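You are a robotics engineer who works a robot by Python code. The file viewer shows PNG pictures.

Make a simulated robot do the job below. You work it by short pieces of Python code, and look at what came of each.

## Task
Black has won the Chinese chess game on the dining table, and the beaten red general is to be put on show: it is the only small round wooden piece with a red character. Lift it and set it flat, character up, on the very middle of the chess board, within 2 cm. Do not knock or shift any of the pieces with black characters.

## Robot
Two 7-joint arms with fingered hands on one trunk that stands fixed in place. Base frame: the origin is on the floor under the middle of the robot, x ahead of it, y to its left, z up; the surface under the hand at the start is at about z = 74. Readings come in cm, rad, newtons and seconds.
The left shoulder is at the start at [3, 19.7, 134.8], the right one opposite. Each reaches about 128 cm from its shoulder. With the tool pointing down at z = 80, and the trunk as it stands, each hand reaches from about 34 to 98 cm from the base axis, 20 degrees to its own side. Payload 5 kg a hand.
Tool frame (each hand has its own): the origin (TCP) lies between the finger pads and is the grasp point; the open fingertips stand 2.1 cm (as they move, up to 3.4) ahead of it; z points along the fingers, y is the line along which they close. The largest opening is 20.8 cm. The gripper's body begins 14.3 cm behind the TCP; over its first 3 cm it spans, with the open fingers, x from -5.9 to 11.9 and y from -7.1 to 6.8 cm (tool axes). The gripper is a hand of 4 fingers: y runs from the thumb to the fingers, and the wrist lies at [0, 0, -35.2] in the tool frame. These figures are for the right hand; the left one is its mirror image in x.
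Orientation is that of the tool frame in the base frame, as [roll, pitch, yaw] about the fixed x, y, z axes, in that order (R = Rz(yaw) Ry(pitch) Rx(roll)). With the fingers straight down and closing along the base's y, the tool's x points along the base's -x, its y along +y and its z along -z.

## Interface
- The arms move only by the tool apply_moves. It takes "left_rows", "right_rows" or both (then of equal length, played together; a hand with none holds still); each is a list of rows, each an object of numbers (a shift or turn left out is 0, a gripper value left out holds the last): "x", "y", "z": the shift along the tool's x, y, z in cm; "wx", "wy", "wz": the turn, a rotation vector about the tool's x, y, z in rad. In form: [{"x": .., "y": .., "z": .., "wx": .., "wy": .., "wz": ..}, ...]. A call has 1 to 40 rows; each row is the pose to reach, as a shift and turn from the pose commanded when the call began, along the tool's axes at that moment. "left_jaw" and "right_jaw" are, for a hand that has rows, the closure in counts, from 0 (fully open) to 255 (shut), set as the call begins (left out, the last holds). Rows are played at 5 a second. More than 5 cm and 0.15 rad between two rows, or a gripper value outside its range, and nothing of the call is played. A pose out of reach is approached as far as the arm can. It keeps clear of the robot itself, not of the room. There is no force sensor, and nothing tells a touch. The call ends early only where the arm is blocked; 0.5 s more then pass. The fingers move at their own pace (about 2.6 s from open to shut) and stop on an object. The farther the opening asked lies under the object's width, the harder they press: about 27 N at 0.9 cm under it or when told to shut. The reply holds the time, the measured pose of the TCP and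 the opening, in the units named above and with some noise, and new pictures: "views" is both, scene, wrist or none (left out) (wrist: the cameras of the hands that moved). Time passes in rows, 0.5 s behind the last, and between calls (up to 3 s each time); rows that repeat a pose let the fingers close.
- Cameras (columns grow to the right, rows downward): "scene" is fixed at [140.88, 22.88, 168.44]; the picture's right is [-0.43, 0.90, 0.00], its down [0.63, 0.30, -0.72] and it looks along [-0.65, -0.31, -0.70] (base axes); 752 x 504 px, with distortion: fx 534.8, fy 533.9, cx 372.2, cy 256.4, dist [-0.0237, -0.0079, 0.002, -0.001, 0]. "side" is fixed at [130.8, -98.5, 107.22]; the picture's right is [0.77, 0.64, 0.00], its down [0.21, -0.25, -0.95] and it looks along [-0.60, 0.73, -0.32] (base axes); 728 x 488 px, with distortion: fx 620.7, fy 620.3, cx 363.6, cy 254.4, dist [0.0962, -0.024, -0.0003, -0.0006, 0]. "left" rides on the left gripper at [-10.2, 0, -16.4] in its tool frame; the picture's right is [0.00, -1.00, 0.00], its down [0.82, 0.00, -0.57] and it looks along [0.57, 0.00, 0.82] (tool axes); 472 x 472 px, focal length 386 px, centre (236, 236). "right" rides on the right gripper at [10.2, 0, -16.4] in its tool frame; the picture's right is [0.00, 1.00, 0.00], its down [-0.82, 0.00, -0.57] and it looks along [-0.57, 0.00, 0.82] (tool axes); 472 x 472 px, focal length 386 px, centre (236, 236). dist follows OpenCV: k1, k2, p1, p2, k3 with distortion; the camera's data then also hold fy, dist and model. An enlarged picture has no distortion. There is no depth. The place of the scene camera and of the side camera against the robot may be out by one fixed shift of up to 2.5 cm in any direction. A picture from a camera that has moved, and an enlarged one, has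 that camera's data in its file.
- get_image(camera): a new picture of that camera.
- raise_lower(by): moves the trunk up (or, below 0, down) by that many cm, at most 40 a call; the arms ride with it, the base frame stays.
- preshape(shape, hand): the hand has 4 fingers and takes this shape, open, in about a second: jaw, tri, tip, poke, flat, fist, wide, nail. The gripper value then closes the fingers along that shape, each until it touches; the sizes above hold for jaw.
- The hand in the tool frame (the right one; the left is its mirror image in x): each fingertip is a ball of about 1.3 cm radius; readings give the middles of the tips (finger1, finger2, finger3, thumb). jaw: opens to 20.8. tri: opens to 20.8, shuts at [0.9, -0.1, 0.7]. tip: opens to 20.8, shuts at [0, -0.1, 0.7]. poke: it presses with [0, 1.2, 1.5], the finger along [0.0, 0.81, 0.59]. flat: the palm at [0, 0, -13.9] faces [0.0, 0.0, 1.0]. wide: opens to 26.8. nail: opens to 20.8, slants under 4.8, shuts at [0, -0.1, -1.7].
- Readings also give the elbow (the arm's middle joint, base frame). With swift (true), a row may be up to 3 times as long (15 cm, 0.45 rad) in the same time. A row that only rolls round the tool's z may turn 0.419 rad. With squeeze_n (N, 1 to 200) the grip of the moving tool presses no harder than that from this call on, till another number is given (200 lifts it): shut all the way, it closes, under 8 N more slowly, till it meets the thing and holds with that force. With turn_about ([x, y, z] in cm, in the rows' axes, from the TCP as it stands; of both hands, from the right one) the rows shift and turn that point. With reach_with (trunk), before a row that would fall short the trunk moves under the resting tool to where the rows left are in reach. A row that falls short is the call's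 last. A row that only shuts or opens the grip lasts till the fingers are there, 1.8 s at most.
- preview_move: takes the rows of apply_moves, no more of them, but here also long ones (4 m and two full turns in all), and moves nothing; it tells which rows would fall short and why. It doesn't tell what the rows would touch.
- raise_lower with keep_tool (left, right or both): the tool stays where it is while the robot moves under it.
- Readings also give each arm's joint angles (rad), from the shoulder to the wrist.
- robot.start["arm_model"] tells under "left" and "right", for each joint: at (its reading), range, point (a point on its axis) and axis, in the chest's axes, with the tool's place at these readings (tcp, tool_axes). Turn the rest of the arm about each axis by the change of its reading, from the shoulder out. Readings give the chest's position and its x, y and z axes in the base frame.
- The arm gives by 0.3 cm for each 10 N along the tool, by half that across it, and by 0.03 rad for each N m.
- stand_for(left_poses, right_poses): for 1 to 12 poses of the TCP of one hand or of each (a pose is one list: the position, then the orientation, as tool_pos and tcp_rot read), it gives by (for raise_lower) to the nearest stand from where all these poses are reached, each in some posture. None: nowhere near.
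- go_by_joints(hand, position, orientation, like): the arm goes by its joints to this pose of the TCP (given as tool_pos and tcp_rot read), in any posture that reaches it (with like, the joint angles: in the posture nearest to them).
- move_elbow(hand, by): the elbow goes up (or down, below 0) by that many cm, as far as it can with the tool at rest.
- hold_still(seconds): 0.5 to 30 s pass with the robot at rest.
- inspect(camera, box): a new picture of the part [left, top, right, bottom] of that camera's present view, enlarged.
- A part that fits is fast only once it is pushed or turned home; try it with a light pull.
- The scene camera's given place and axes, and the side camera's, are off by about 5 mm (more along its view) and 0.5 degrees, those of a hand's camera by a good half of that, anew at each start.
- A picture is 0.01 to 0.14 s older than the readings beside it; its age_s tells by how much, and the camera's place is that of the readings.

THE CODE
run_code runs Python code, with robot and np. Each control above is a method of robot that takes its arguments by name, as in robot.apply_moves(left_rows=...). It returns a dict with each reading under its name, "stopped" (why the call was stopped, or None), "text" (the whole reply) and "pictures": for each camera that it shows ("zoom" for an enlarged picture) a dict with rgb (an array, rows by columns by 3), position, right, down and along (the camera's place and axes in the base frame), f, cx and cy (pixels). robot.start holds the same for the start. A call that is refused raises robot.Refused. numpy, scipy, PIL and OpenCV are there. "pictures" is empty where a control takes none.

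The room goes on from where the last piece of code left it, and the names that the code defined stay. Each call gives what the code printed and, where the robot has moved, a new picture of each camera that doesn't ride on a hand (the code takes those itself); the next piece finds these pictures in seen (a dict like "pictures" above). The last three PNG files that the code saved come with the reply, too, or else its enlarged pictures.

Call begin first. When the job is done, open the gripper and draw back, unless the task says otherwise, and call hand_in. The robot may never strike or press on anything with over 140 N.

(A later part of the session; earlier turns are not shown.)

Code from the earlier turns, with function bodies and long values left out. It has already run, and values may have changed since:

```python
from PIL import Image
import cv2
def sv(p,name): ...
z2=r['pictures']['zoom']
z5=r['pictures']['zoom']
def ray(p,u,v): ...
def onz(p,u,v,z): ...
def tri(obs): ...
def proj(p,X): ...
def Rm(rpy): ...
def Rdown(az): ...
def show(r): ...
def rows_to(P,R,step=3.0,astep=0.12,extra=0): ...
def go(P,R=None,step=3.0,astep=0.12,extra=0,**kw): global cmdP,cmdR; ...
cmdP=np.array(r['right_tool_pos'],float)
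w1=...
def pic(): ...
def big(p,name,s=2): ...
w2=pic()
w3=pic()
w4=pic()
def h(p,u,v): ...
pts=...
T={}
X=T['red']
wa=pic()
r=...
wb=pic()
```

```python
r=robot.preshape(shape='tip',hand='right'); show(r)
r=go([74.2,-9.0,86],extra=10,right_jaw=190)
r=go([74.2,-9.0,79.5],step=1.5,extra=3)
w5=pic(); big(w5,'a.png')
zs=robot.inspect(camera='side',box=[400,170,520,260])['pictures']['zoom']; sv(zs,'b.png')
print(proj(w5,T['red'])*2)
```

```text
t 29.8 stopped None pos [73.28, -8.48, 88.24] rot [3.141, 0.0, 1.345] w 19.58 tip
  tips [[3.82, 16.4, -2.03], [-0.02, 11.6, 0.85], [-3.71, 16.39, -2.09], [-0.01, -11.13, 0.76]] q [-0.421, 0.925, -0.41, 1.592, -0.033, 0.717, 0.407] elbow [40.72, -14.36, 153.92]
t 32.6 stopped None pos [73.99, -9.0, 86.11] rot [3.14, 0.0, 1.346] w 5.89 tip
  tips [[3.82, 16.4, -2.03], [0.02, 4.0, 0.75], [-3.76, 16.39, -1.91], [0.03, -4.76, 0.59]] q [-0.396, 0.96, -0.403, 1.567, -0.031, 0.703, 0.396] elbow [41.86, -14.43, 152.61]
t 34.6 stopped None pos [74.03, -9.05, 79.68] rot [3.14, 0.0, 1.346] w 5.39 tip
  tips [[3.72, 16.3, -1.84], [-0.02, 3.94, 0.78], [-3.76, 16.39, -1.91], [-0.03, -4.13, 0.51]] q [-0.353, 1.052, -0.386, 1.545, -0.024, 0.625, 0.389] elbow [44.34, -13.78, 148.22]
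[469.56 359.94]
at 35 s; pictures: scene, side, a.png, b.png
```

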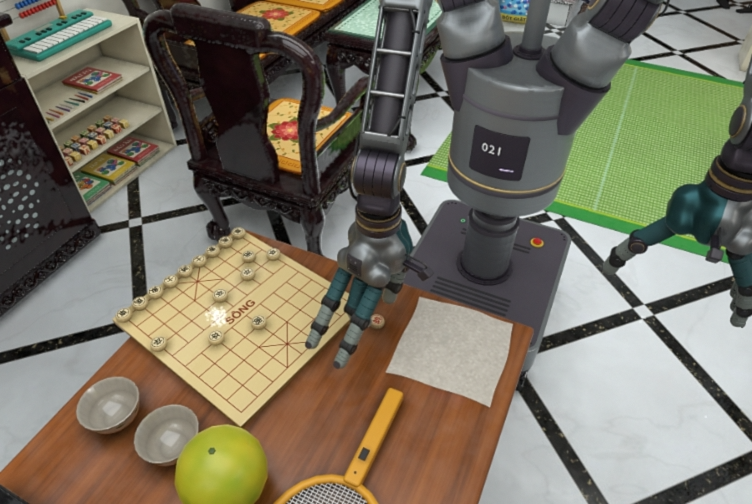

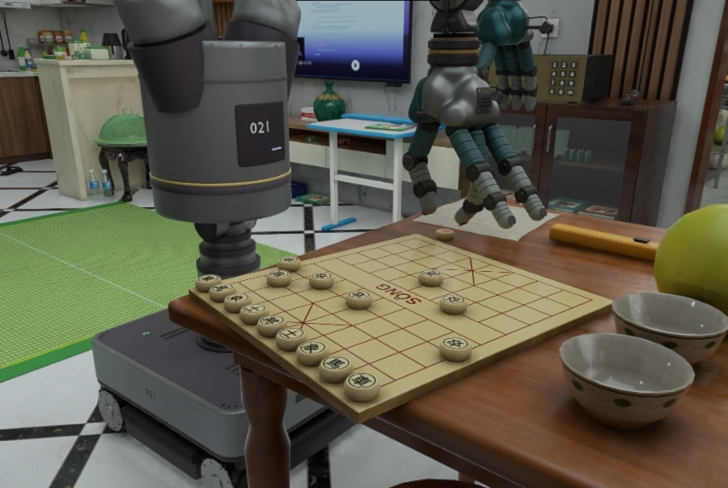

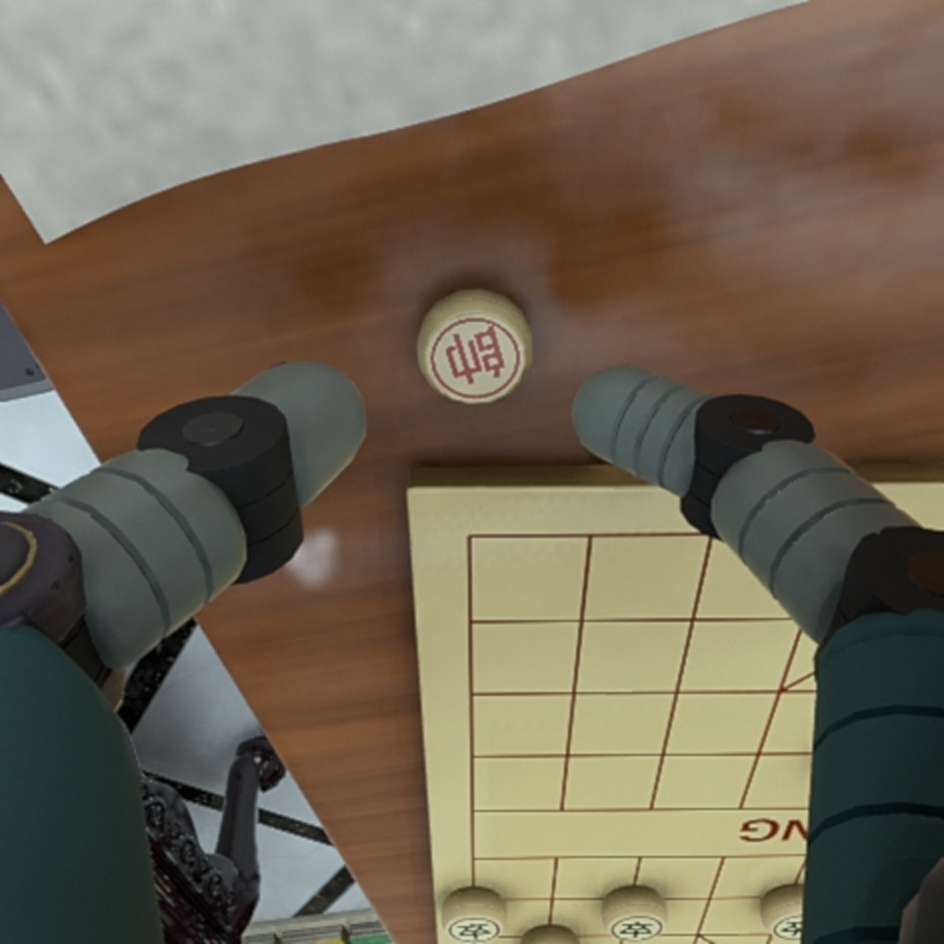

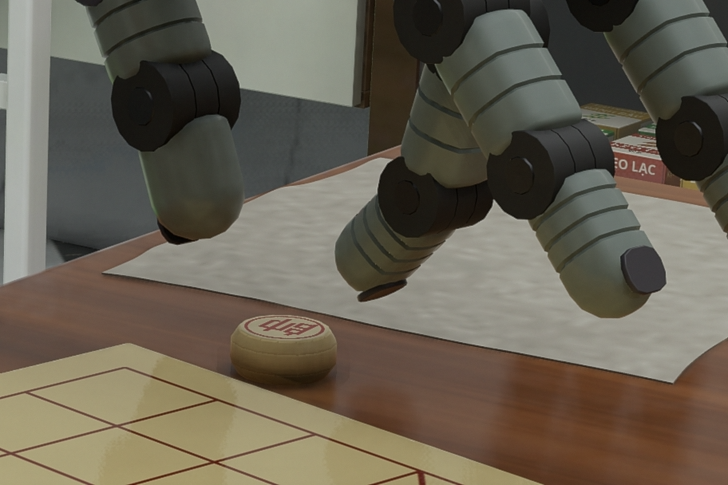

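```python
P=np.array(r['right_tool_pos']);R=Rm(r['right_tcp_rot']); tips=[P+R@np.array(t) for t in r['right_fingertips']]
print(tips)
for t in tips: print(proj(zs,t),proj(w5,t)*2+0.5)
print(tri([h(w3,493.5,435),h(w4,496.5,268),h(w5,475,357)]))
print(tri([h(w3,455,503),h(w4,442,378),h(w5,407,487),h(w2,55,30)]))
print(proj(zs,T['red']),proj(zs,T['cD']), zs['f']/((T['red']-zs['position'])@zs['along']))
for zt in (75.5,75.75,76.0): print(onz(*h(w5,475,357),zt))
```

```text
[array([90.75, -9.06, 81.55]), array([77.87, -9.95, 78.91]), array([ 89.17, -16.37,  81.62]), array([70.  , -8.16, 79.16])]
[747.6  241.44] [1275.07  323.11]
[346.83 259.58] [622.18 417.85]
[578.61 282.67] [1108.63  595.46]
[172.4  200.61] [307.92 424.74]
(array([74.1 , -9.03, 75.64]), [0.1, 0.02, 0.11])
(array([ 70.82, -13.34,  75.33]), [0.17, 0.03, 0.1, 0.1])
[257.35 326.38] [ 98.56 348.91] 30.569526229325422
[74.19 -9.05 75.5 ]
[74.22 -8.93 75.75]
[74.24 -8.81 76.  ]
at 35 s; pictures: none, as the robot has not moved
```

```python
r=go([74.33,-8.98,76.3],step=0.6,extra=3)
w6=pic(); big(w6,'a.png')
zs=robot.inspect(camera='side',box=[405,195,495,255])['pictures']['zoom']; sv(zs,'b.png')
```

```text
t 36.4 stopped None pos [74.12, -9.08, 76.38] rot [3.14, 0.0, 1.346] w 5.39 tip
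  tips [[3.75, 16.13, -1.71], [-0.02, 3.94, 0.78], [-3.76, 16.39, -1.91], [-0.03, -4.13, 0.51]] q [-0.332, 1.105, -0.377, 1.522, -0.021, 0.593, 0.387] elbow [45.48, -13.55, 146.04]
at 36 s; pictures: scene, side, a.png, b.png
```

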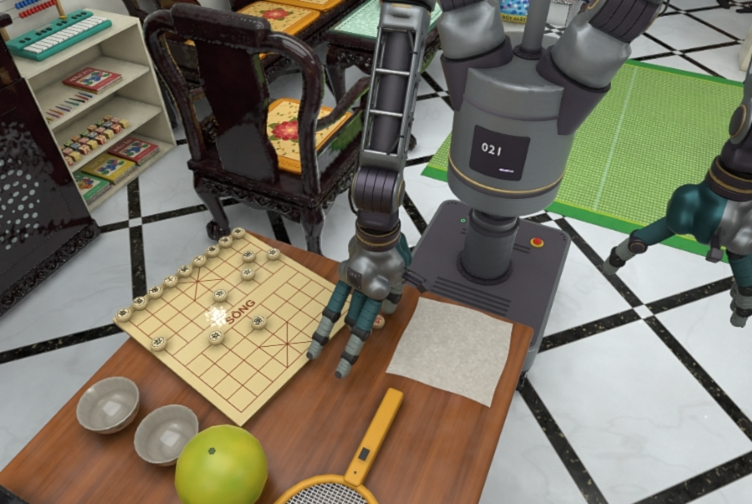

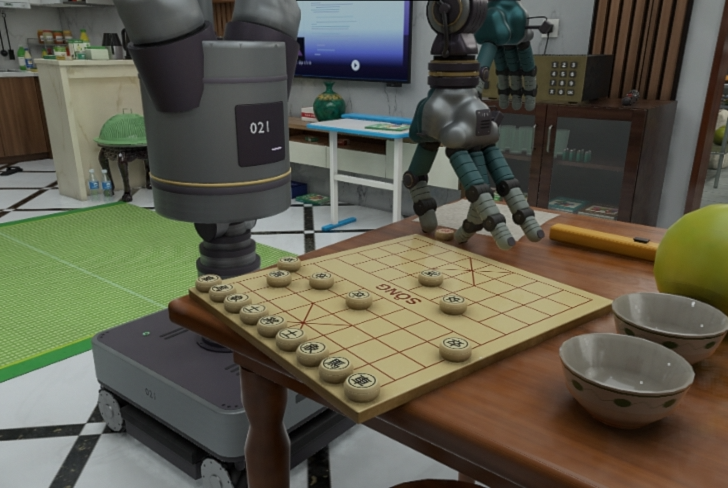

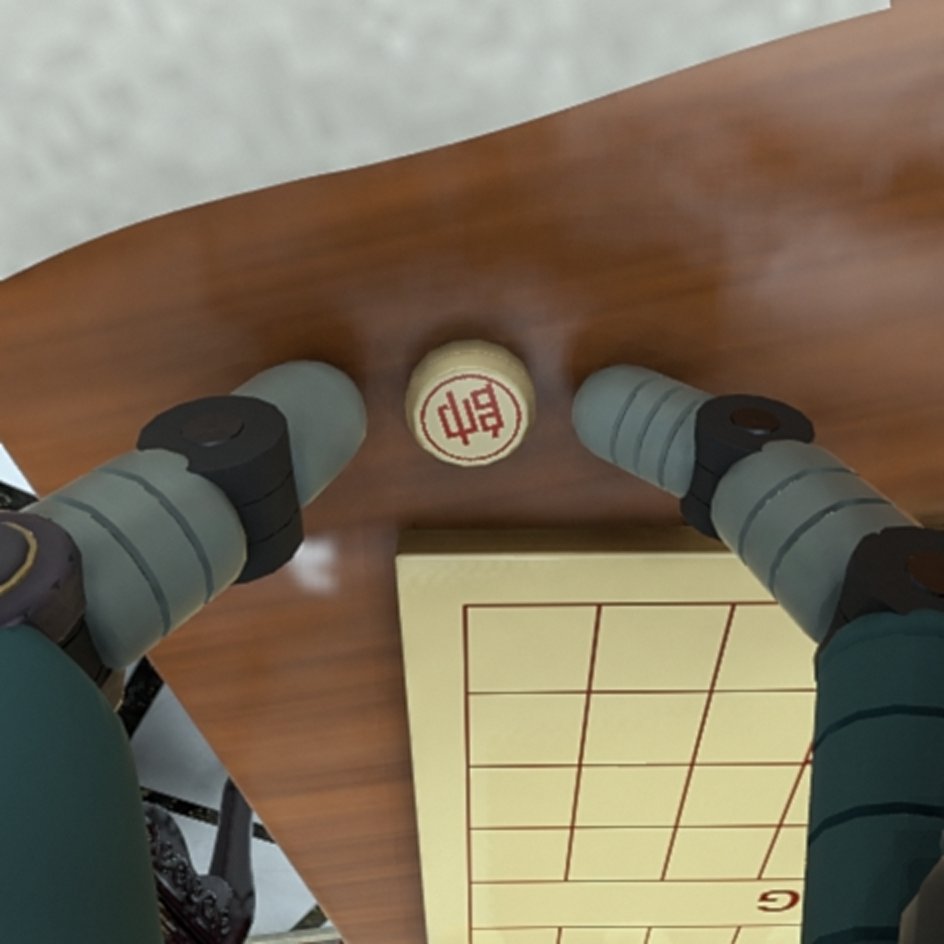

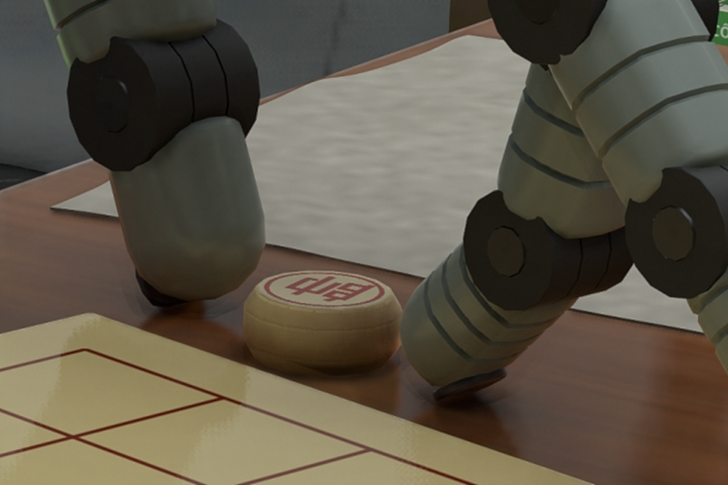

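```python
r=go([74.35,-8.96,76.15],extra=1)
r=go(cmdP,extra=12,right_jaw=255,squeeze_n=5)
w7=pic(); big(w7,'a.png')
zs=robot.inspect(camera='side',box=[405,195,495,255])['pictures']['zoom']; sv(zs,'b.png')
```

```text
t 36.9 stopped None pos [74.08, -9.12, 76.43] rot [3.138, 0.0, 1.346] w 5.4 tip
  tips [[3.75, 16.13, -1.71], [0.07, 3.98, 0.81], [-3.76, 16.39, -1.91], [-0.03, -4.13, 0.51]] q [-0.332, 1.103, -0.377, 1.525, -0.021, 0.59, 0.387] elbow [45.48, -13.55, 146.04]
t 39.9 stopped None pos [74.05, -9.11, 76.46] rot [-3.139, -0.001, 1.347] w 2.75 tip
  tips [[3.66, 13.75, -0.05], [-0.03, 2.37, 0.92], [-3.72, 13.0, 0.33], [-0.01, -3.09, 0.6]] q [-0.33, 1.105, -0.377, 1.522, -0.019, 0.597, 0.386] elbow [45.67, -13.64, 146.0]
at 40 s; pictures: scene, side, a.png, b.png
```

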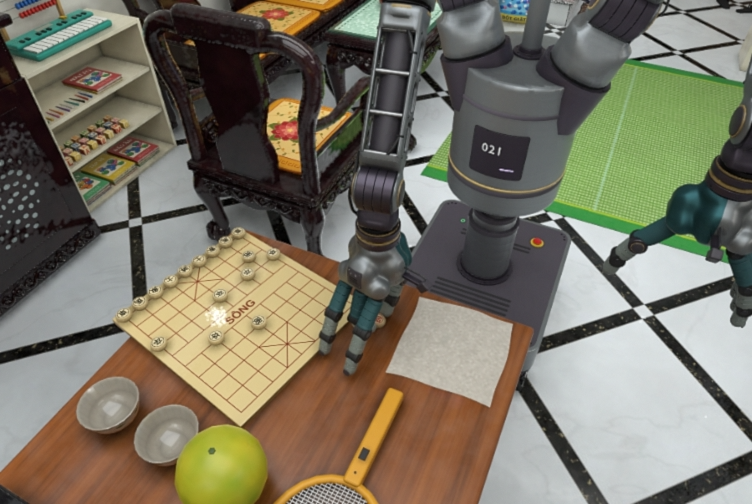

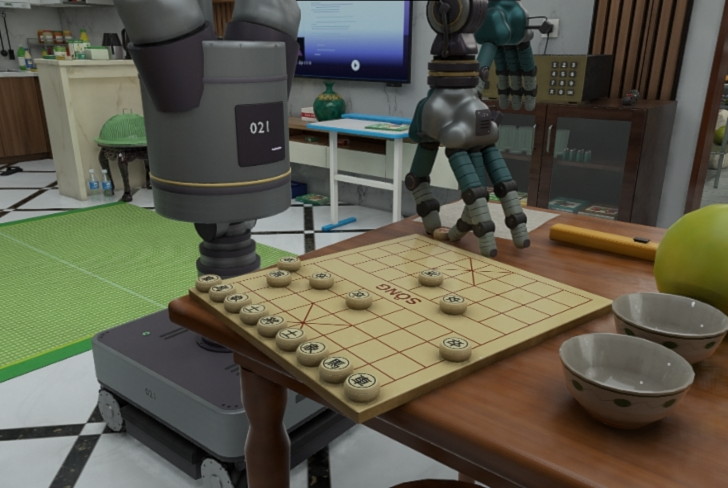

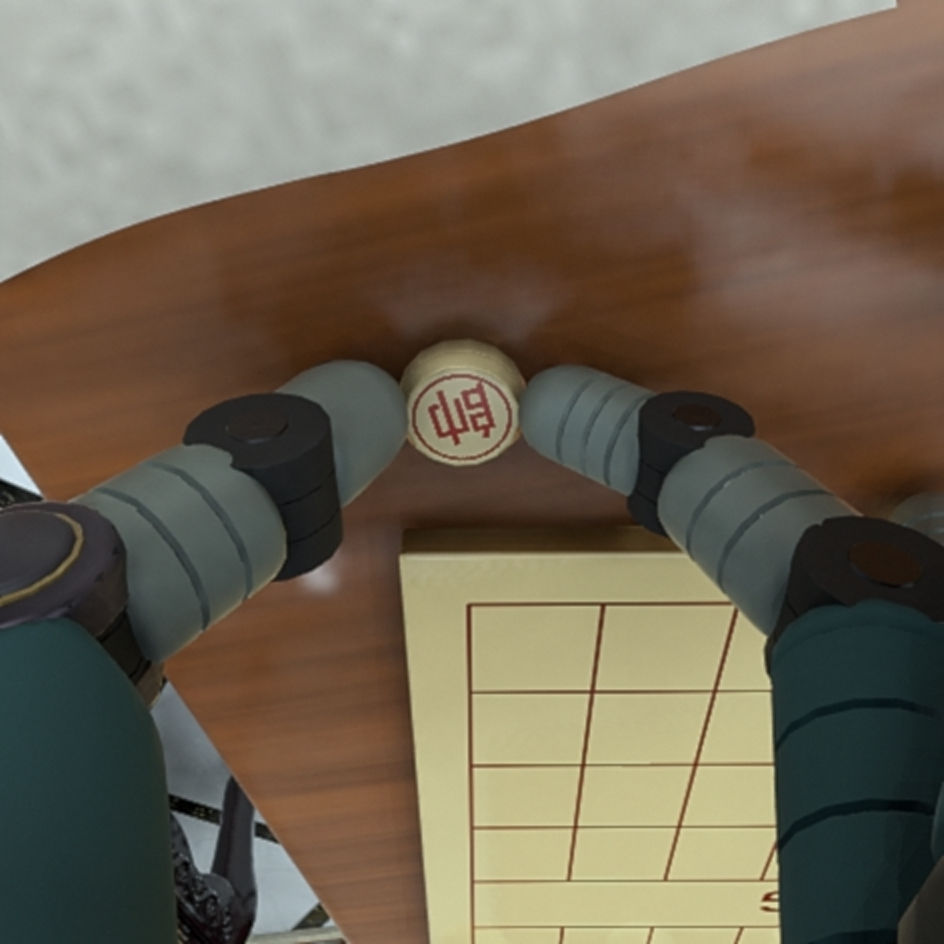

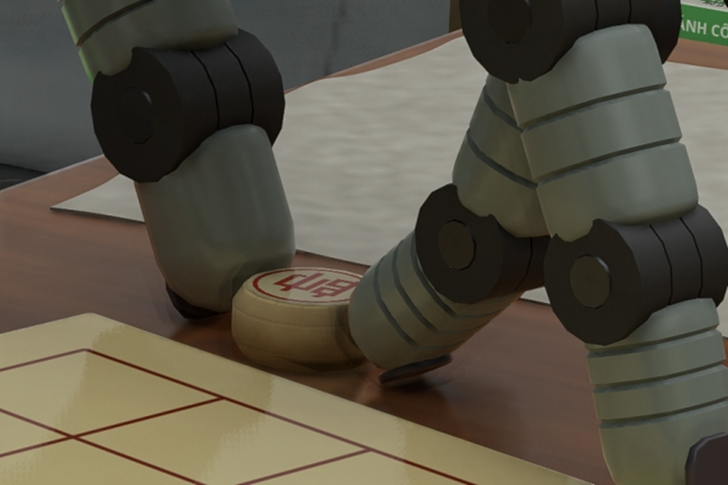

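```python
r=go([74.35,-8.96,77.2],step=0.3,extra=1)
r=go([74.35,-8.96,79.2],step=0.6,extra=3)
w8=pic(); big(w8,'a.png')
zs=robot.inspect(camera='side',box=[405,185,495,245])['pictures']['zoom']; sv(zs,'b.png')
r=robot.hold_still(seconds=2); show(r)
```

```text
t 41.4 stopped None pos [74.3, -9.0, 77.29] rot [3.14, 0.001, 1.348] w 1.74 tip
  tips [[3.69, 16.16, -1.75], [0.01, 1.87, 0.77], [-3.76, 16.23, -1.81], [-0.01, -2.54, 0.58]] q [-0.337, 1.089, -0.379, 1.529, -0.021, 0.602, 0.387] elbow [45.37, -13.53, 146.93]
t 43.3 stopped None pos [74.25, -8.93, 79.36] rot [-3.141, 0.002, 1.348] w 0.01 tip
  tips [[3.74, 15.11, -0.72], [0.1, 0.82, 0.9], [-3.73, 14.3, -0.33], [0.0, -1.52, 0.59]] q [-0.361, 1.063, -0.401, 1.538, 0.002, 0.628, 0.372] elbow [44.27, -13.34, 147.97]
t 45.3 stopped None pos [74.25, -8.93, 79.37] rot [3.14, 0.001, 1.348] w 0.01 tip
  tips [[3.73, 13.22, 0.27], [0.1, 0.82, 0.9], [-3.72, 14.04, -0.12], [0.0, -1.52, 0.59]] q [-0.363, 1.061, -0.401, 1.538, 0.002, 0.627, 0.372] elbow [44.27, -13.34, 147.97]
at 45 s; pictures: scene, side, a.png, b.png
```

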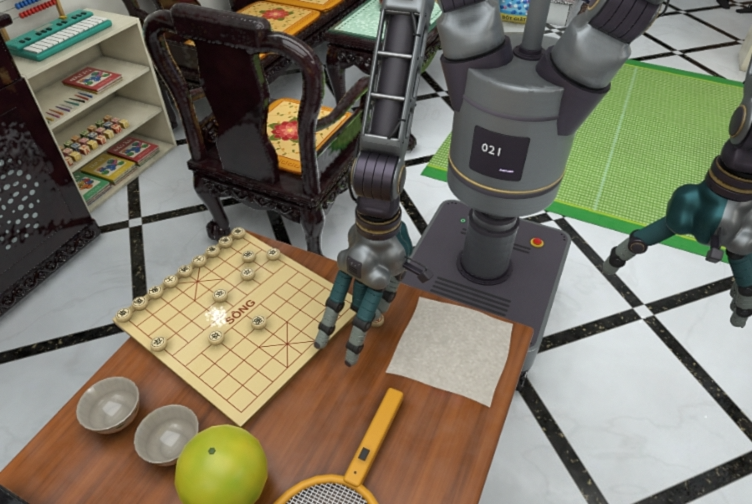

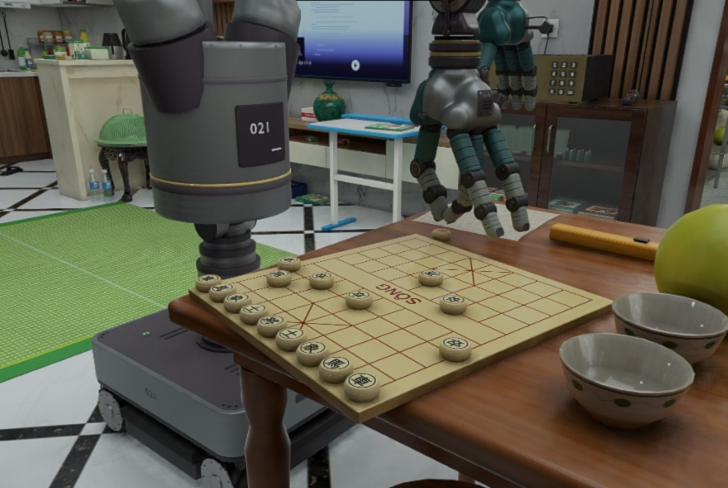

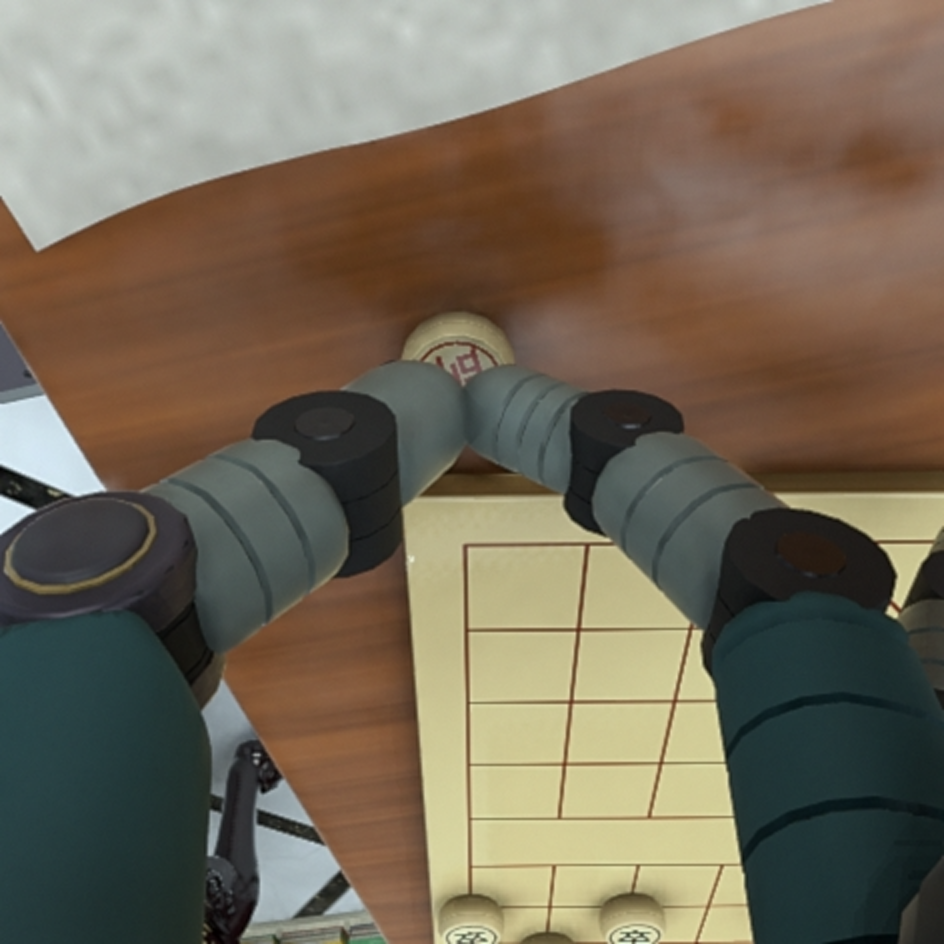

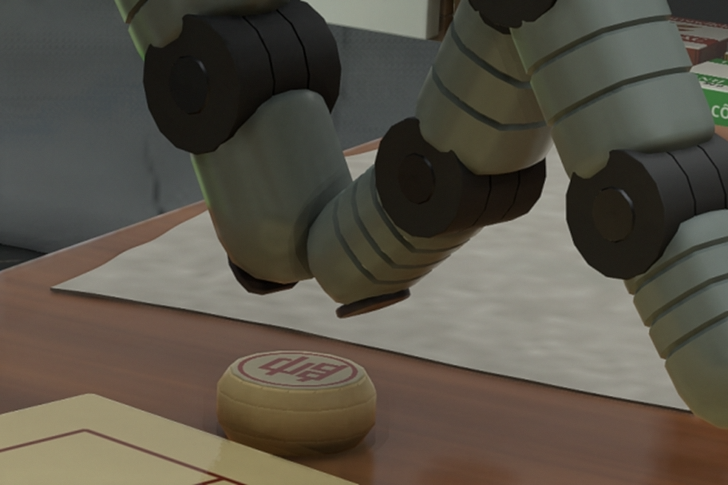

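```python
r=go([74.35,-8.96,88],step=2,extra=1)
r=go([74.35,-8.96,88],Rdown(32),extra=1)
def sample(n=5):
    for i in range(n):
        r=robot.hold_still(seconds=0.5); print('   ',r['time_s'],r['right_grip_width'],r['right_fingertips'])
    return r
print('tip shut, 5N'); sample()
r=robot.preshape(shape='nail',hand='right')
r=go(cmdP,extra=20,right_jaw=217)
print('nail 217, 5N'); r=sample(6)
c=proj(seen['side'],np.array(r['right_tool_pos']))+[4,0]
zs=robot.inspect(camera='side',box=[int(c[0]-45),int(c[1]-40),int(c[0]+45),int(c[1]+20)])['pictures']['zoom']; sv(zs,'b.png')
print(zs['f']/((np.array(r['right_tool_pos'])-zs['position'])@zs['along']))
w9=pic(); big(w9,'a.png')
```

```text
t 46.8 stopped None pos [74.02, -8.98, 87.91] rot [3.139, 0.0, 1.346] w 0.01 tip
  tips [[3.73, 13.22, 0.27], [0.1, 0.82, 0.9], [-3.72, 14.04, -0.12], [0.0, -1.52, 0.59]] q [-0.417, 0.935, -0.422, 1.566, -0.016, 0.733, 0.384] elbow [41.09, -13.99, 153.46]
t 48.9 stopped None pos [74.27, -8.98, 88.09] rot [-3.141, 0.003, 2.13] w 0.01 tip
  tips [[3.73, 13.22, 0.27], [0.1, 0.82, 0.9], [-3.72, 14.04, -0.12], [0.0, -1.52, 0.59]] q [-0.295, 0.906, -0.236, 1.559, -0.243, 0.754, -0.23] elbow [41.84, -18.47, 152.86]
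tip shut, 5N
    49.4 0.01 [[3.73, 13.22, 0.27], [0.1, 0.82, 0.9], [-3.72, 14.04, -0.12], [0.0, -1.52, 0.59]]
    49.9 0.01 [[3.73, 13.22, 0.27], [0.1, 0.82, 0.9], [-3.72, 14.04, -0.12], [0.0, -1.52, 0.59]]
    50.4 0.01 [[3.73, 13.22, 0.27], [0.1, 0.82, 0.9], [-3.72, 14.04, -0.12], [0.0, -1.52, 0.59]]
    50.9 0.01 [[3.73, 13.22, 0.27], [0.1, 0.82, 0.9], [-3.72, 14.04, -0.12], [0.0, -1.52, 0.59]]
    51.4 0.01 [[3.73, 13.22, 0.27], [0.1, 0.82, 0.9], [-3.72, 14.04, -0.12], [0.0, -1.52, 0.59]]
t 59.8 stopped None pos [74.28, -9.0, 88.08] rot [-3.14, 0.004, 2.125] w 3.18 nail
  tips [[3.68, 16.17, -1.56], [-0.06, 2.86, -1.56], [-3.7, 16.31, -1.69], [0.01, -3.24, -1.83]] q [-0.295, 0.906, -0.236, 1.559, -0.243, 0.754, -0.23] elbow [41.84, -18.47, 152.86]
nail 217, 5N
    60.3 3.18 [[3.68, 16.17, -1.56], [-0.06, 2.86, -1.56], [-3.7, 16.31, -1.69], [0.01, -3.24, -1.83]]
    60.8 3.18 [[3.68, 16.17, -1.56], [-0.06, 2.86, -1.56], [-3.7, 16.31, -1.69], [0.01, -3.24, -1.83]]
    61.4 3.18 [[3.68, 16.17, -1.56], [-0.06, 2.86, -1.56], [-3.7, 16.31, -1.69], [0.01, -3.24, -1.83]]
    61.9 3.18 [[3.68, 16.17, -1.56], [-0.06, 2.86, -1.56], [-3.7, 16.31, -1.69], [0.01, -3.24, -1.83]]
    62.4 3.18 [[3.68, 16.17, -1.56], [-0.06, 2.86, -1.56], [-3.7, 16.31, -1.69], [0.01, -3.24, -1.83]]
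    62.9 3.18 [[3.68, 16.17, -1.56], [-0.06, 2.86, -1.56], [-3.7, 16.31, -1.69], [0.01, -3.24, -1.83]]
47.73336411376705
at 63 s; pictures: scene, side, b.png, a.png
```

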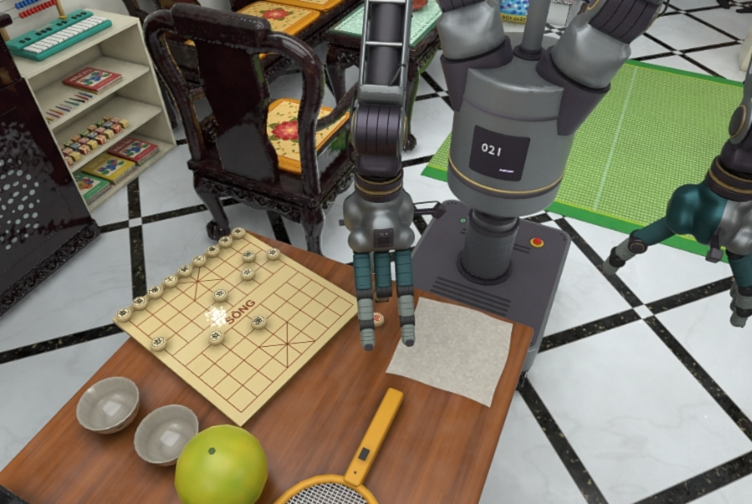

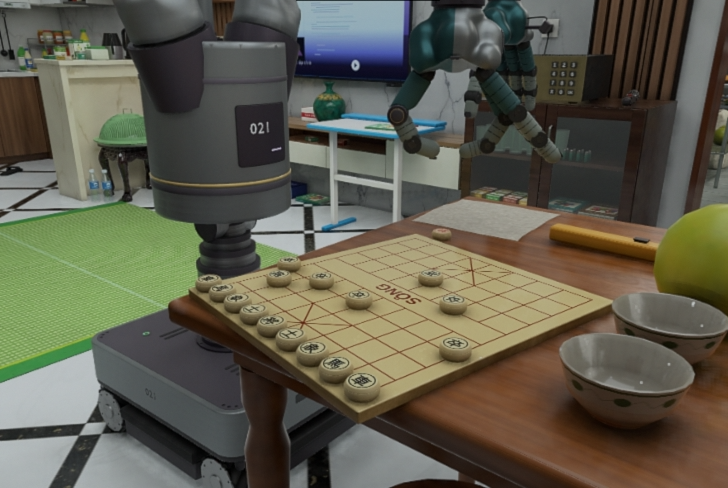

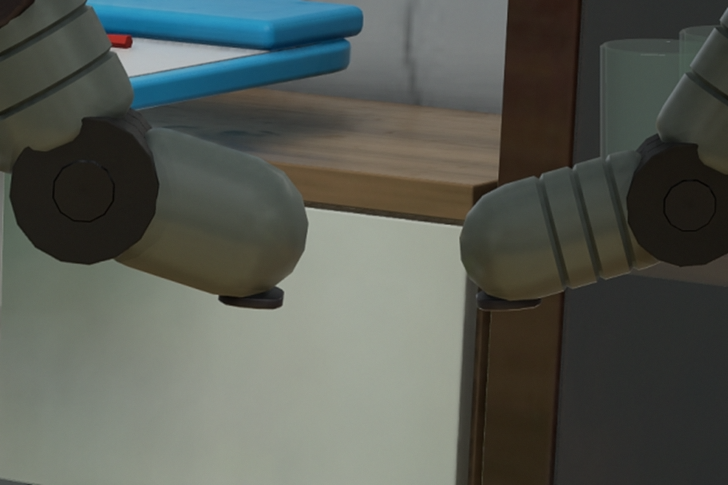

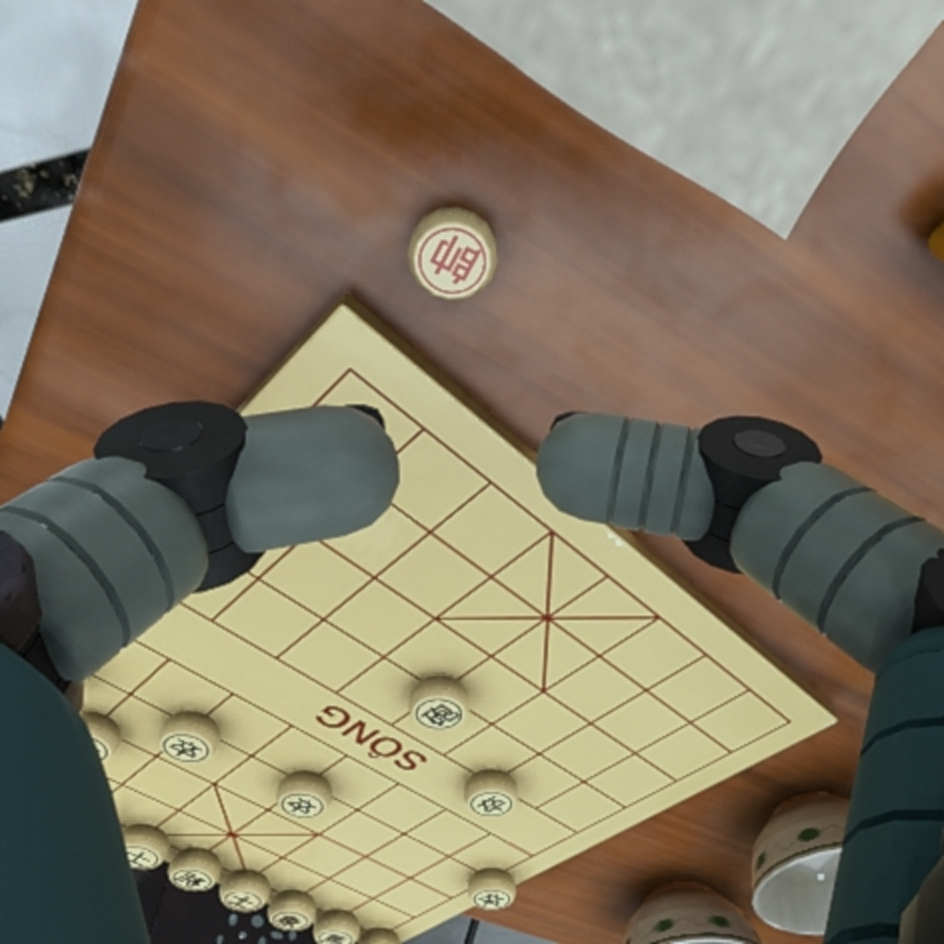

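```python
def wig(n=5,**kw):
    for i in range(n):
        s=0.3 if i%2==0 else -0.3
        r=robot.apply_moves(right_rows=[{'z':s},{'z':0.0}],**(kw if i==0 else {}))
        print('   ',r['time_s'],r['right_grip_width'],r['right_fingertips'])
    return r
print('217'); wig(3)
print('255, 5N'); wig(7,right_jaw=255,squeeze_n=5)
print('255, 12N'); wig(5,right_jaw=255,squeeze_n=12)
print('255, 200N'); wig(5,right_jaw=255,squeeze_n=200)
print('200, 200N'); r=wig(4,right_jaw=200)
show(r)
```

```text
217
    63.6 3.18 [[3.68, 16.17, -1.56], [-0.06, 2.86, -1.56], [-3.7, 16.31, -1.69], [0.01, -3.24, -1.83]]
    64.3 3.18 [[3.68, 16.17, -1.56], [-0.06, 2.86, -1.56], [-3.7, 16.31, -1.69], [0.01, -3.24, -1.83]]
    65.1 3.18 [[3.68, 16.17, -1.56], [-0.06, 2.86, -1.56], [-3.7, 16.31, -1.69], [0.01, -3.24, -1.83]]
255, 5N
    65.9 1.57 [[3.71, 15.96, -1.51], [0.01, 1.9, -1.46], [-3.7, 16.31, -1.69], [-0.04, -2.5, -1.82]]
    66.9 0.01 [[3.78, 15.76, -1.43], [-0.04, 0.97, -1.53], [-3.71, 16.02, -1.49], [0.01, -1.49, -1.84]]
    67.8 0.01 [[3.68, 14.39, -0.31], [0.04, 0.91, -1.58], [-3.71, 13.88, -0.18], [0.01, -1.49, -1.84]]
    68.7 0.01 [[3.69, 13.51, 0.01], [0.04, 0.91, -1.58], [-3.73, 13.14, 0.24], [0.01, -1.49, -1.84]]
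    69.5 0.01 [[3.72, 13.09, 0.23], [0.04, 0.91, -1.58], [-3.77, 13.1, 0.22], [0.01, -1.49, -1.84]]
    70.4 0.01 [[3.72, 13.09, 0.23], [0.04, 0.91, -1.58], [-3.77, 13.1, 0.22], [0.01, -1.49, -1.84]]
    71.2 0.01 [[3.72, 13.09, 0.23], [0.04, 0.91, -1.58], [-3.77, 13.1, 0.22], [0.01, -1.49, -1.84]]
255, 12N
    72.0 0.01 [[3.63, 12.53, 0.54], [-0.03, 0.83, -1.55], [-3.72, 12.59, 0.52], [0.0, -1.43, -1.91]]
    72.9 0.01 [[3.68, 12.4, 0.54], [-0.03, 0.83, -1.55], [-3.73, 12.35, 0.63], [0.0, -1.43, -1.91]]
    73.8 0.01 [[3.68, 12.4, 0.54], [-0.03, 0.83, -1.55], [-3.73, 12.35, 0.63], [0.0, -1.43, -1.91]]
    74.7 0.01 [[3.68, 12.4, 0.54], [-0.03, 0.83, -1.55], [-3.73, 12.35, 0.63], [0.0, -1.43, -1.91]]
    75.4 0.01 [[3.68, 12.4, 0.54], [-0.03, 0.83, -1.55], [-3.73, 12.35, 0.63], [0.0, -1.43, -1.91]]
255, 200N
    76.2 0.01 [[3.65, 12.54, 0.62], [0.06, 0.83, -1.71], [-3.7, 12.47, 0.6], [0.0, -1.43, -1.91]]
    77.0 0.01 [[3.68, 12.4, 0.6], [0.06, 0.83, -1.71], [-3.7, 12.47, 0.6], [0.0, -1.43, -1.91]]
    77.8 0.01 [[3.68, 12.4, 0.6], [0.06, 0.83, -1.71], [-3.7, 12.47, 0.6], [0.0, -1.43, -1.91]]
    78.6 0.01 [[3.68, 12.4, 0.6], [0.06, 0.83, -1.71], [-3.7, 12.47, 0.6], [0.0, -1.43, -1.91]]
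    79.3 0.01 [[3.68, 12.4, 0.6], [0.06, 0.83, -1.71], [-3.7, 12.47, 0.6], [0.0, -1.43, -1.91]]
200, 200N
    80.2 4.65 [[3.77, 16.16, -1.73], [0.04, 3.41, -1.5], [-3.65, 16.35, -1.92], [0.07, -3.7, -1.74]]
    81.0 4.42 [[3.75, 16.47, -1.84], [-0.05, 3.46, -1.54], [-3.76, 16.4, -1.9], [-0.07, -3.78, -1.75]]
    81.8 4.42 [[3.75, 16.47, -1.84], [-0.05, 3.46, -1.54], [-3.76, 16.4, -1.9], [-0.07, -3.78, -1.75]]
    82.6 4.42 [[3.75, 16.47, -1.84], [-0.05, 3.46, -1.54], [-3.76, 16.4, -1.9], [-0.07, -3.78, -1.75]]
t 82.6 stopped None pos [74.16, -8.96, 87.92] rot [-3.138, 0.006, 2.128] w 4.42 nail
  tips [[3.75, 16.47, -1.84], [-0.05, 3.46, -1.54], [-3.76, 16.4, -1.9], [-0.07, -3.78, -1.75]] q [-0.293, 0.906, -0.232, 1.559, -0.248, 0.756, -0.227] elbow [41.92, -18.82, 152.88]
at 83 s; pictures: scene, side
```

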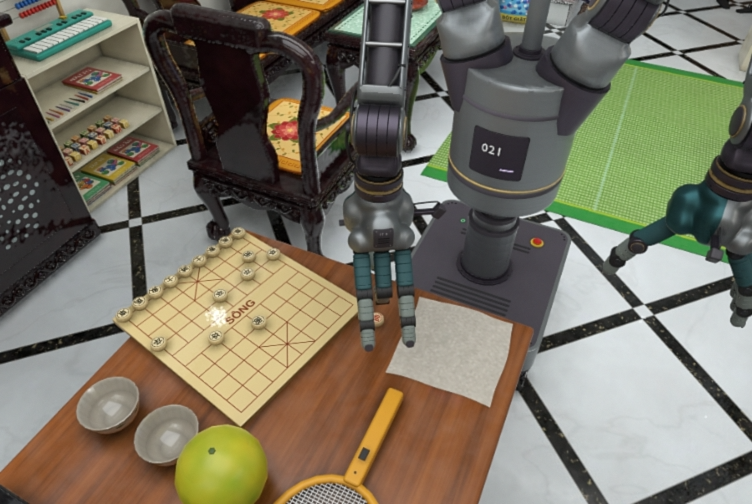

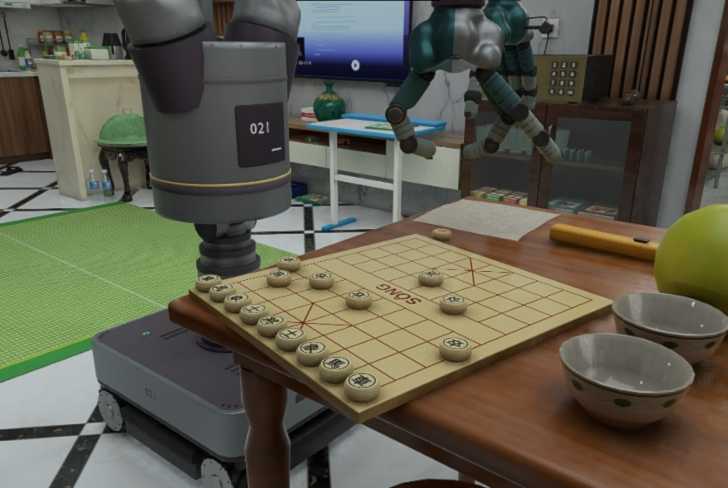

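```python
for F in (1,2,3):
    print('255,',F); wig(1,right_jaw=255,squeeze_n=F)
    for i in range(4):
        r=robot.hold_still(seconds=2.5); print('   ',r['time_s'],r['right_grip_width'],r['right_fingertips'])
    print('open'); wig(2,right_jaw=230)
r=wig(2,right_jaw=200)
```

```text
255, 1
    83.5 2.84 [[3.75, 16.47, -1.84], [-0.01, 2.47, -1.54], [-3.76, 16.4, -1.9], [-0.02, -3.03, -1.8]]
    86.1 0.01 [[3.69, 15.79, -1.37], [-0.02, 0.97, -1.5], [-3.66, 15.88, -1.58], [0.02, -1.62, -1.83]]
    88.6 0.01 [[3.69, 15.79, -1.37], [-0.02, 0.97, -1.5], [-3.66, 15.88, -1.58], [0.02, -1.62, -1.83]]
    91.1 0.01 [[3.69, 15.79, -1.37], [-0.02, 0.97, -1.5], [-3.66, 15.88, -1.58], [0.02, -1.62, -1.83]]
    93.6 0.01 [[3.69, 15.79, -1.37], [-0.02, 0.97, -1.5], [-3.66, 15.88, -1.58], [0.02, -1.62, -1.83]]
open
    94.4 1.7 [[3.76, 15.84, -1.52], [0.04, 2.13, -1.52], [-3.66, 15.88, -1.58], [0.04, -2.41, -1.77]]
    95.3 1.97 [[3.79, 16.4, -1.84], [0.0, 2.3, -1.43], [-3.71, 15.93, -1.47], [-0.02, -2.57, -1.85]]
255, 2
    96.2 0.14 [[3.79, 16.4, -1.84], [-0.01, 1.2, -1.57], [-3.64, 16.42, -1.86], [-0.03, -1.72, -1.84]]
    98.7 0.02 [[3.79, 15.13, -1.08], [0.08, 0.89, -1.52], [-3.72, 15.24, -0.99], [-0.02, -1.51, -1.84]]
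    101.2 0.02 [[3.79, 15.13, -1.08], [0.08, 0.89, -1.52], [-3.72, 15.24, -0.99], [-0.02, -1.51, -1.84]]
    103.7 0.02 [[3.79, 15.13, -1.08], [0.08, 0.89, -1.52], [-3.72, 15.24, -0.99], [-0.02, -1.51, -1.84]]
    106.2 0.02 [[3.79, 15.13, -1.08], [0.08, 0.89, -1.52], [-3.72, 15.24, -0.99], [-0.02, -1.51, -1.84]]
open
    107.0 1.75 [[3.72, 16.28, -1.92], [-0.03, 2.32, -1.65], [-3.72, 16.4, -1.91], [0.0, -2.49, -1.81]]
    107.8 2.0 [[3.73, 16.37, -2.01], [-0.03, 2.32, -1.65], [-3.72, 16.4, -1.91], [-0.01, -2.56, -1.91]]
255, 3
    108.7 0.37 [[3.73, 16.37, -2.01], [0.01, 1.27, -1.66], [-3.72, 16.4, -1.91], [0.05, -1.83, -1.85]]
    111.2 0.0 [[3.69, 14.44, -0.55], [-0.05, 0.97, -1.47], [-3.68, 14.56, -0.51], [-0.03, -1.44, -1.77]]
    113.7 0.0 [[3.69, 14.44, -0.55], [-0.05, 0.97, -1.47], [-3.68, 14.56, -0.51], [-0.03, -1.44, -1.77]]
    116.2 0.0 [[3.69, 14.44, -0.55], [-0.05, 0.97, -1.47], [-3.68, 14.56, -0.51], [-0.03, -1.44, -1.77]]
    118.7 0.0 [[3.69, 14.44, -0.55], [-0.05, 0.97, -1.47], [-3.68, 14.56, -0.51], [-0.03, -1.44, -1.77]]
open
    119.5 1.69 [[3.76, 16.36, -1.88], [-0.02, 2.15, -1.45], [-3.75, 16.2, -1.69], [0.07, -2.44, -1.94]]
    120.3 1.95 [[3.72, 16.42, -1.99], [-0.01, 2.34, -1.56], [-3.62, 16.15, -1.79], [0.0, -2.59, -1.87]]
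    121.0 4.65 [[3.72, 16.42, -1.99], [0.02, 3.45, -1.52], [-3.62, 16.15, -1.79], [0.01, -3.79, -1.92]]
    121.9 4.64 [[3.72, 16.42, -1.99], [0.02, 3.45, -1.52], [-3.62, 16.15, -1.79], [0.0, -3.82, -1.78]]
at 122 s; pictures: scene, side
```

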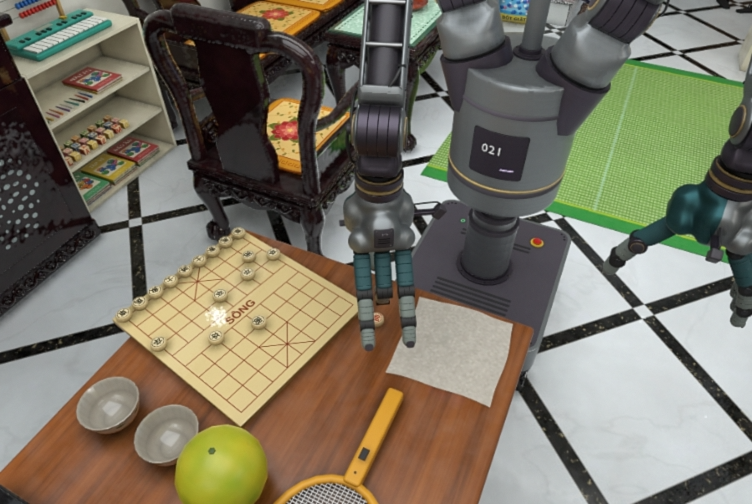

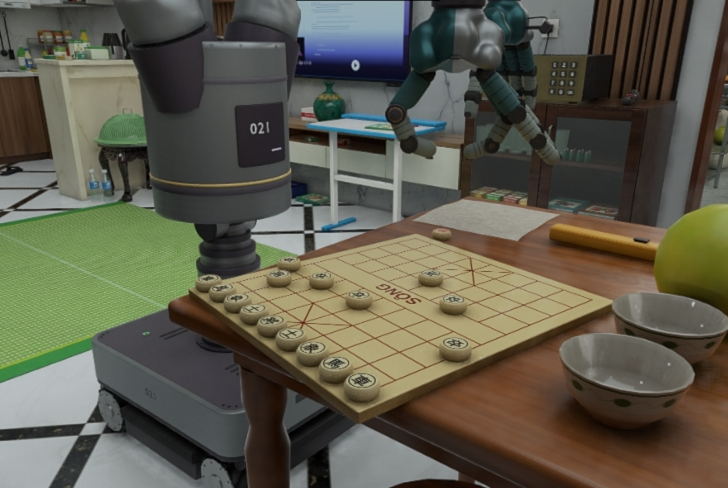

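```python
red=onz(*h(w9,451,260),75.62); print('red',red)
print('table edge',onz(*h(w9,140,0),74.05),onz(*h(w9,0,440),74.05))
Rp=Rdown(165); Rq=Rdown(142)
pv=robot.preview_move(right_rows=rows_to([red[0],red[1],88],Rp,astep=0.14)); print(pv['text'])
if 'every row is in reach' in pv['text']:
    r=go([red[0],red[1],88],Rp,astep=0.14,extra=2)
    w10=pic(); big(w10,'a.png')
    print(robot.preview_move(right_rows=rows_to([84.7,-38,78],Rq))['text'])
    print(robot.preview_move(right_rows=rows_to([red[0],red[1],73.7],Rp))['text'])
```

```text
red [73.65 -9.49 75.62]
table edge [60.36 -7.78 74.05] [ 60.29 -28.56  74.05]
every row is in reach
right fingertips at the last pose, as now bent (base frame): [[56.7, -8.8, 90.0], [70.1, -8.6, 89.6], [58.9, -1.8, 89.7], [77.2, -10.5, 90.0]]
t 125.9 stopped None pos [73.46, -9.46, 88.14] rot [-3.135, -0.002, -1.828] w 4.64 nail
  tips [[3.72, 16.42, -1.99], [0.02, 3.45, -1.52], [-3.62, 16.15, -1.79], [0.0, -3.82, -1.78]] q [0.068, 0.895, 0.293, 1.593, -0.785, 0.883, -2.189] elbow [43.21, -29.89, 149.2]
every row is in reach
right fingertips at the last pose, as now bent (base frame): [[69.4, -30.8, 80.1], [81.9, -35.8, 79.6], [74.2, -25.2, 79.8], [87.6, -40.3, 80.1]]
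every row is in reach
right fingertips at the last pose, as now bent (base frame): [[56.7, -8.8, 75.7], [70.2, -8.6, 75.3], [58.9, -1.8, 75.4], [77.2, -10.5, 75.7]]
at 126 s; pictures: scene, side, a.png
```

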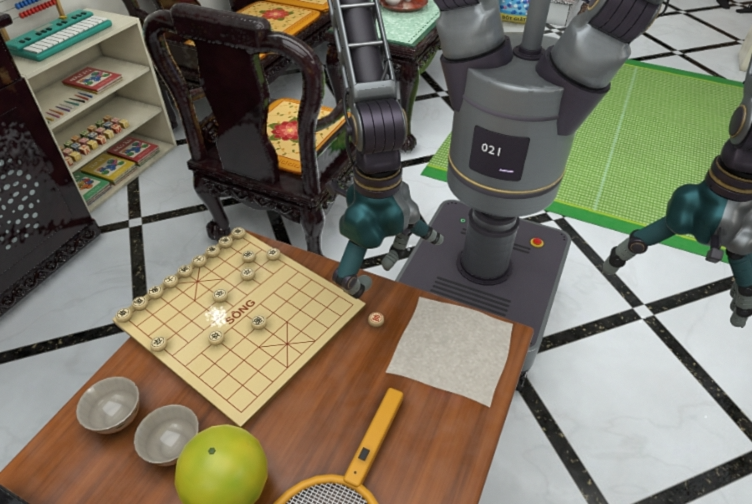

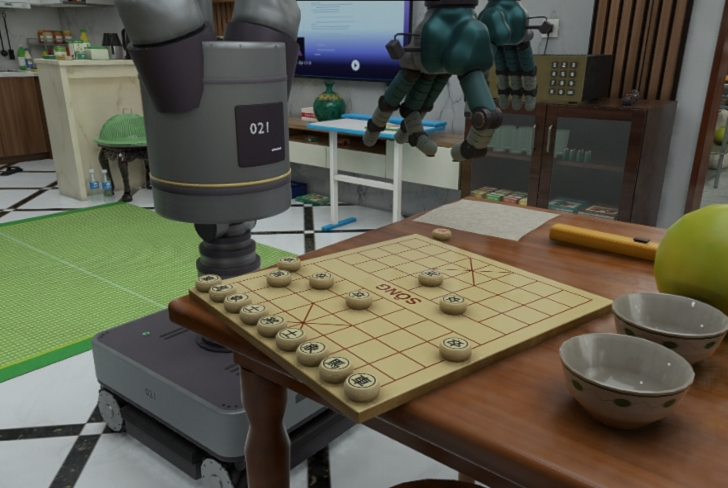

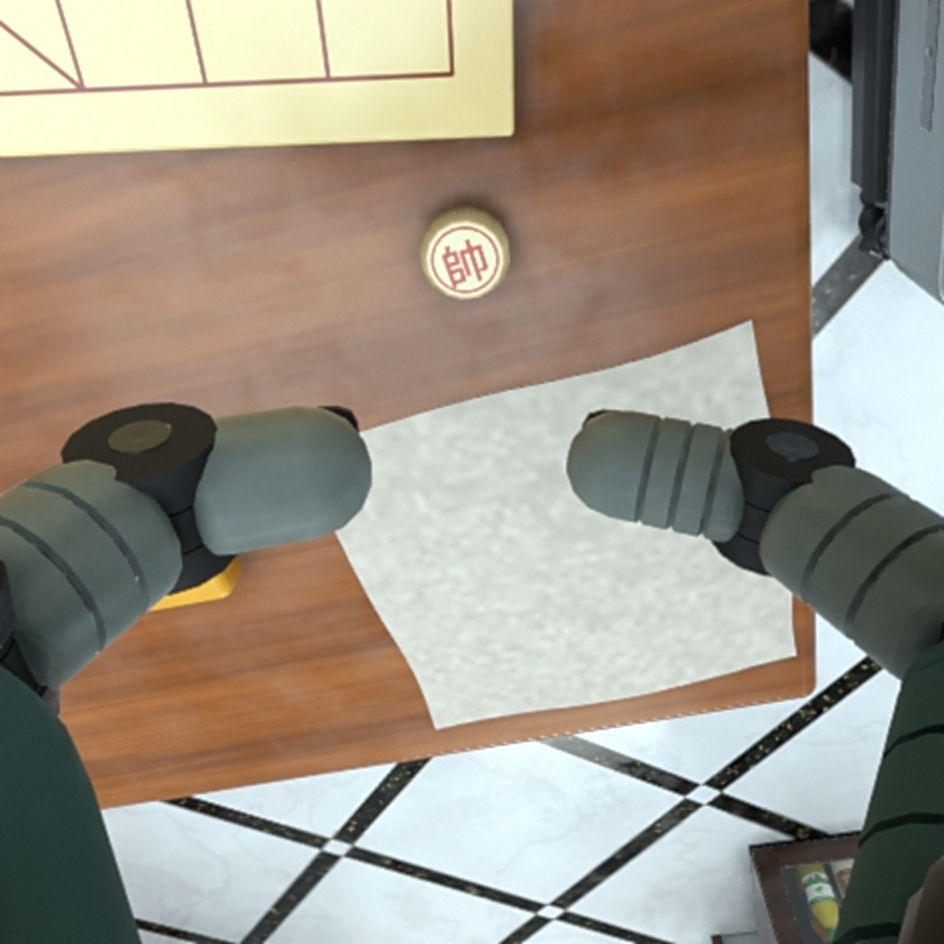

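```python
red,e=tri([h(w9,451,260),h(w10,464,260)]); print(red,e,onz(*h(w10,464,260),75.62))
print('corner',tri([h(w9,343,304),h(w10,514,135),h(w5,407,487)]))
r=go([red[0]+0.15,red[1],76.8],step=1.5,extra=3)
w11=pic(); big(w11,'a.png')
zs=robot.inspect(camera='side',box=[395,190,500,260])['pictures']['zoom']; sv(zs,'b.png')
print(proj(w11,red)*2+0.5)
```

```text
[73.84 -9.63 75.17] [0.12, 0.12] [73.92 -9.77 75.62]
corner (array([ 70.94, -13.5 ,  75.07]), [0.03, 0.11, 0.13])
t 128.2 stopped None pos [73.97, -9.53, 76.94] rot [-3.141, -0.005, -1.834] w 4.64 nail
  tips [[3.72, 16.42, -1.99], [0.02, 3.45, -1.52], [-3.62, 16.15, -1.79], [0.0, -3.82, -1.78]] q [0.079, 1.059, 0.227, 1.538, -0.853, 0.768, -2.154] elbow [46.89, -28.85, 142.54]
[476.31 394.16]
at 128 s; pictures: scene, side, a.png, b.png
```

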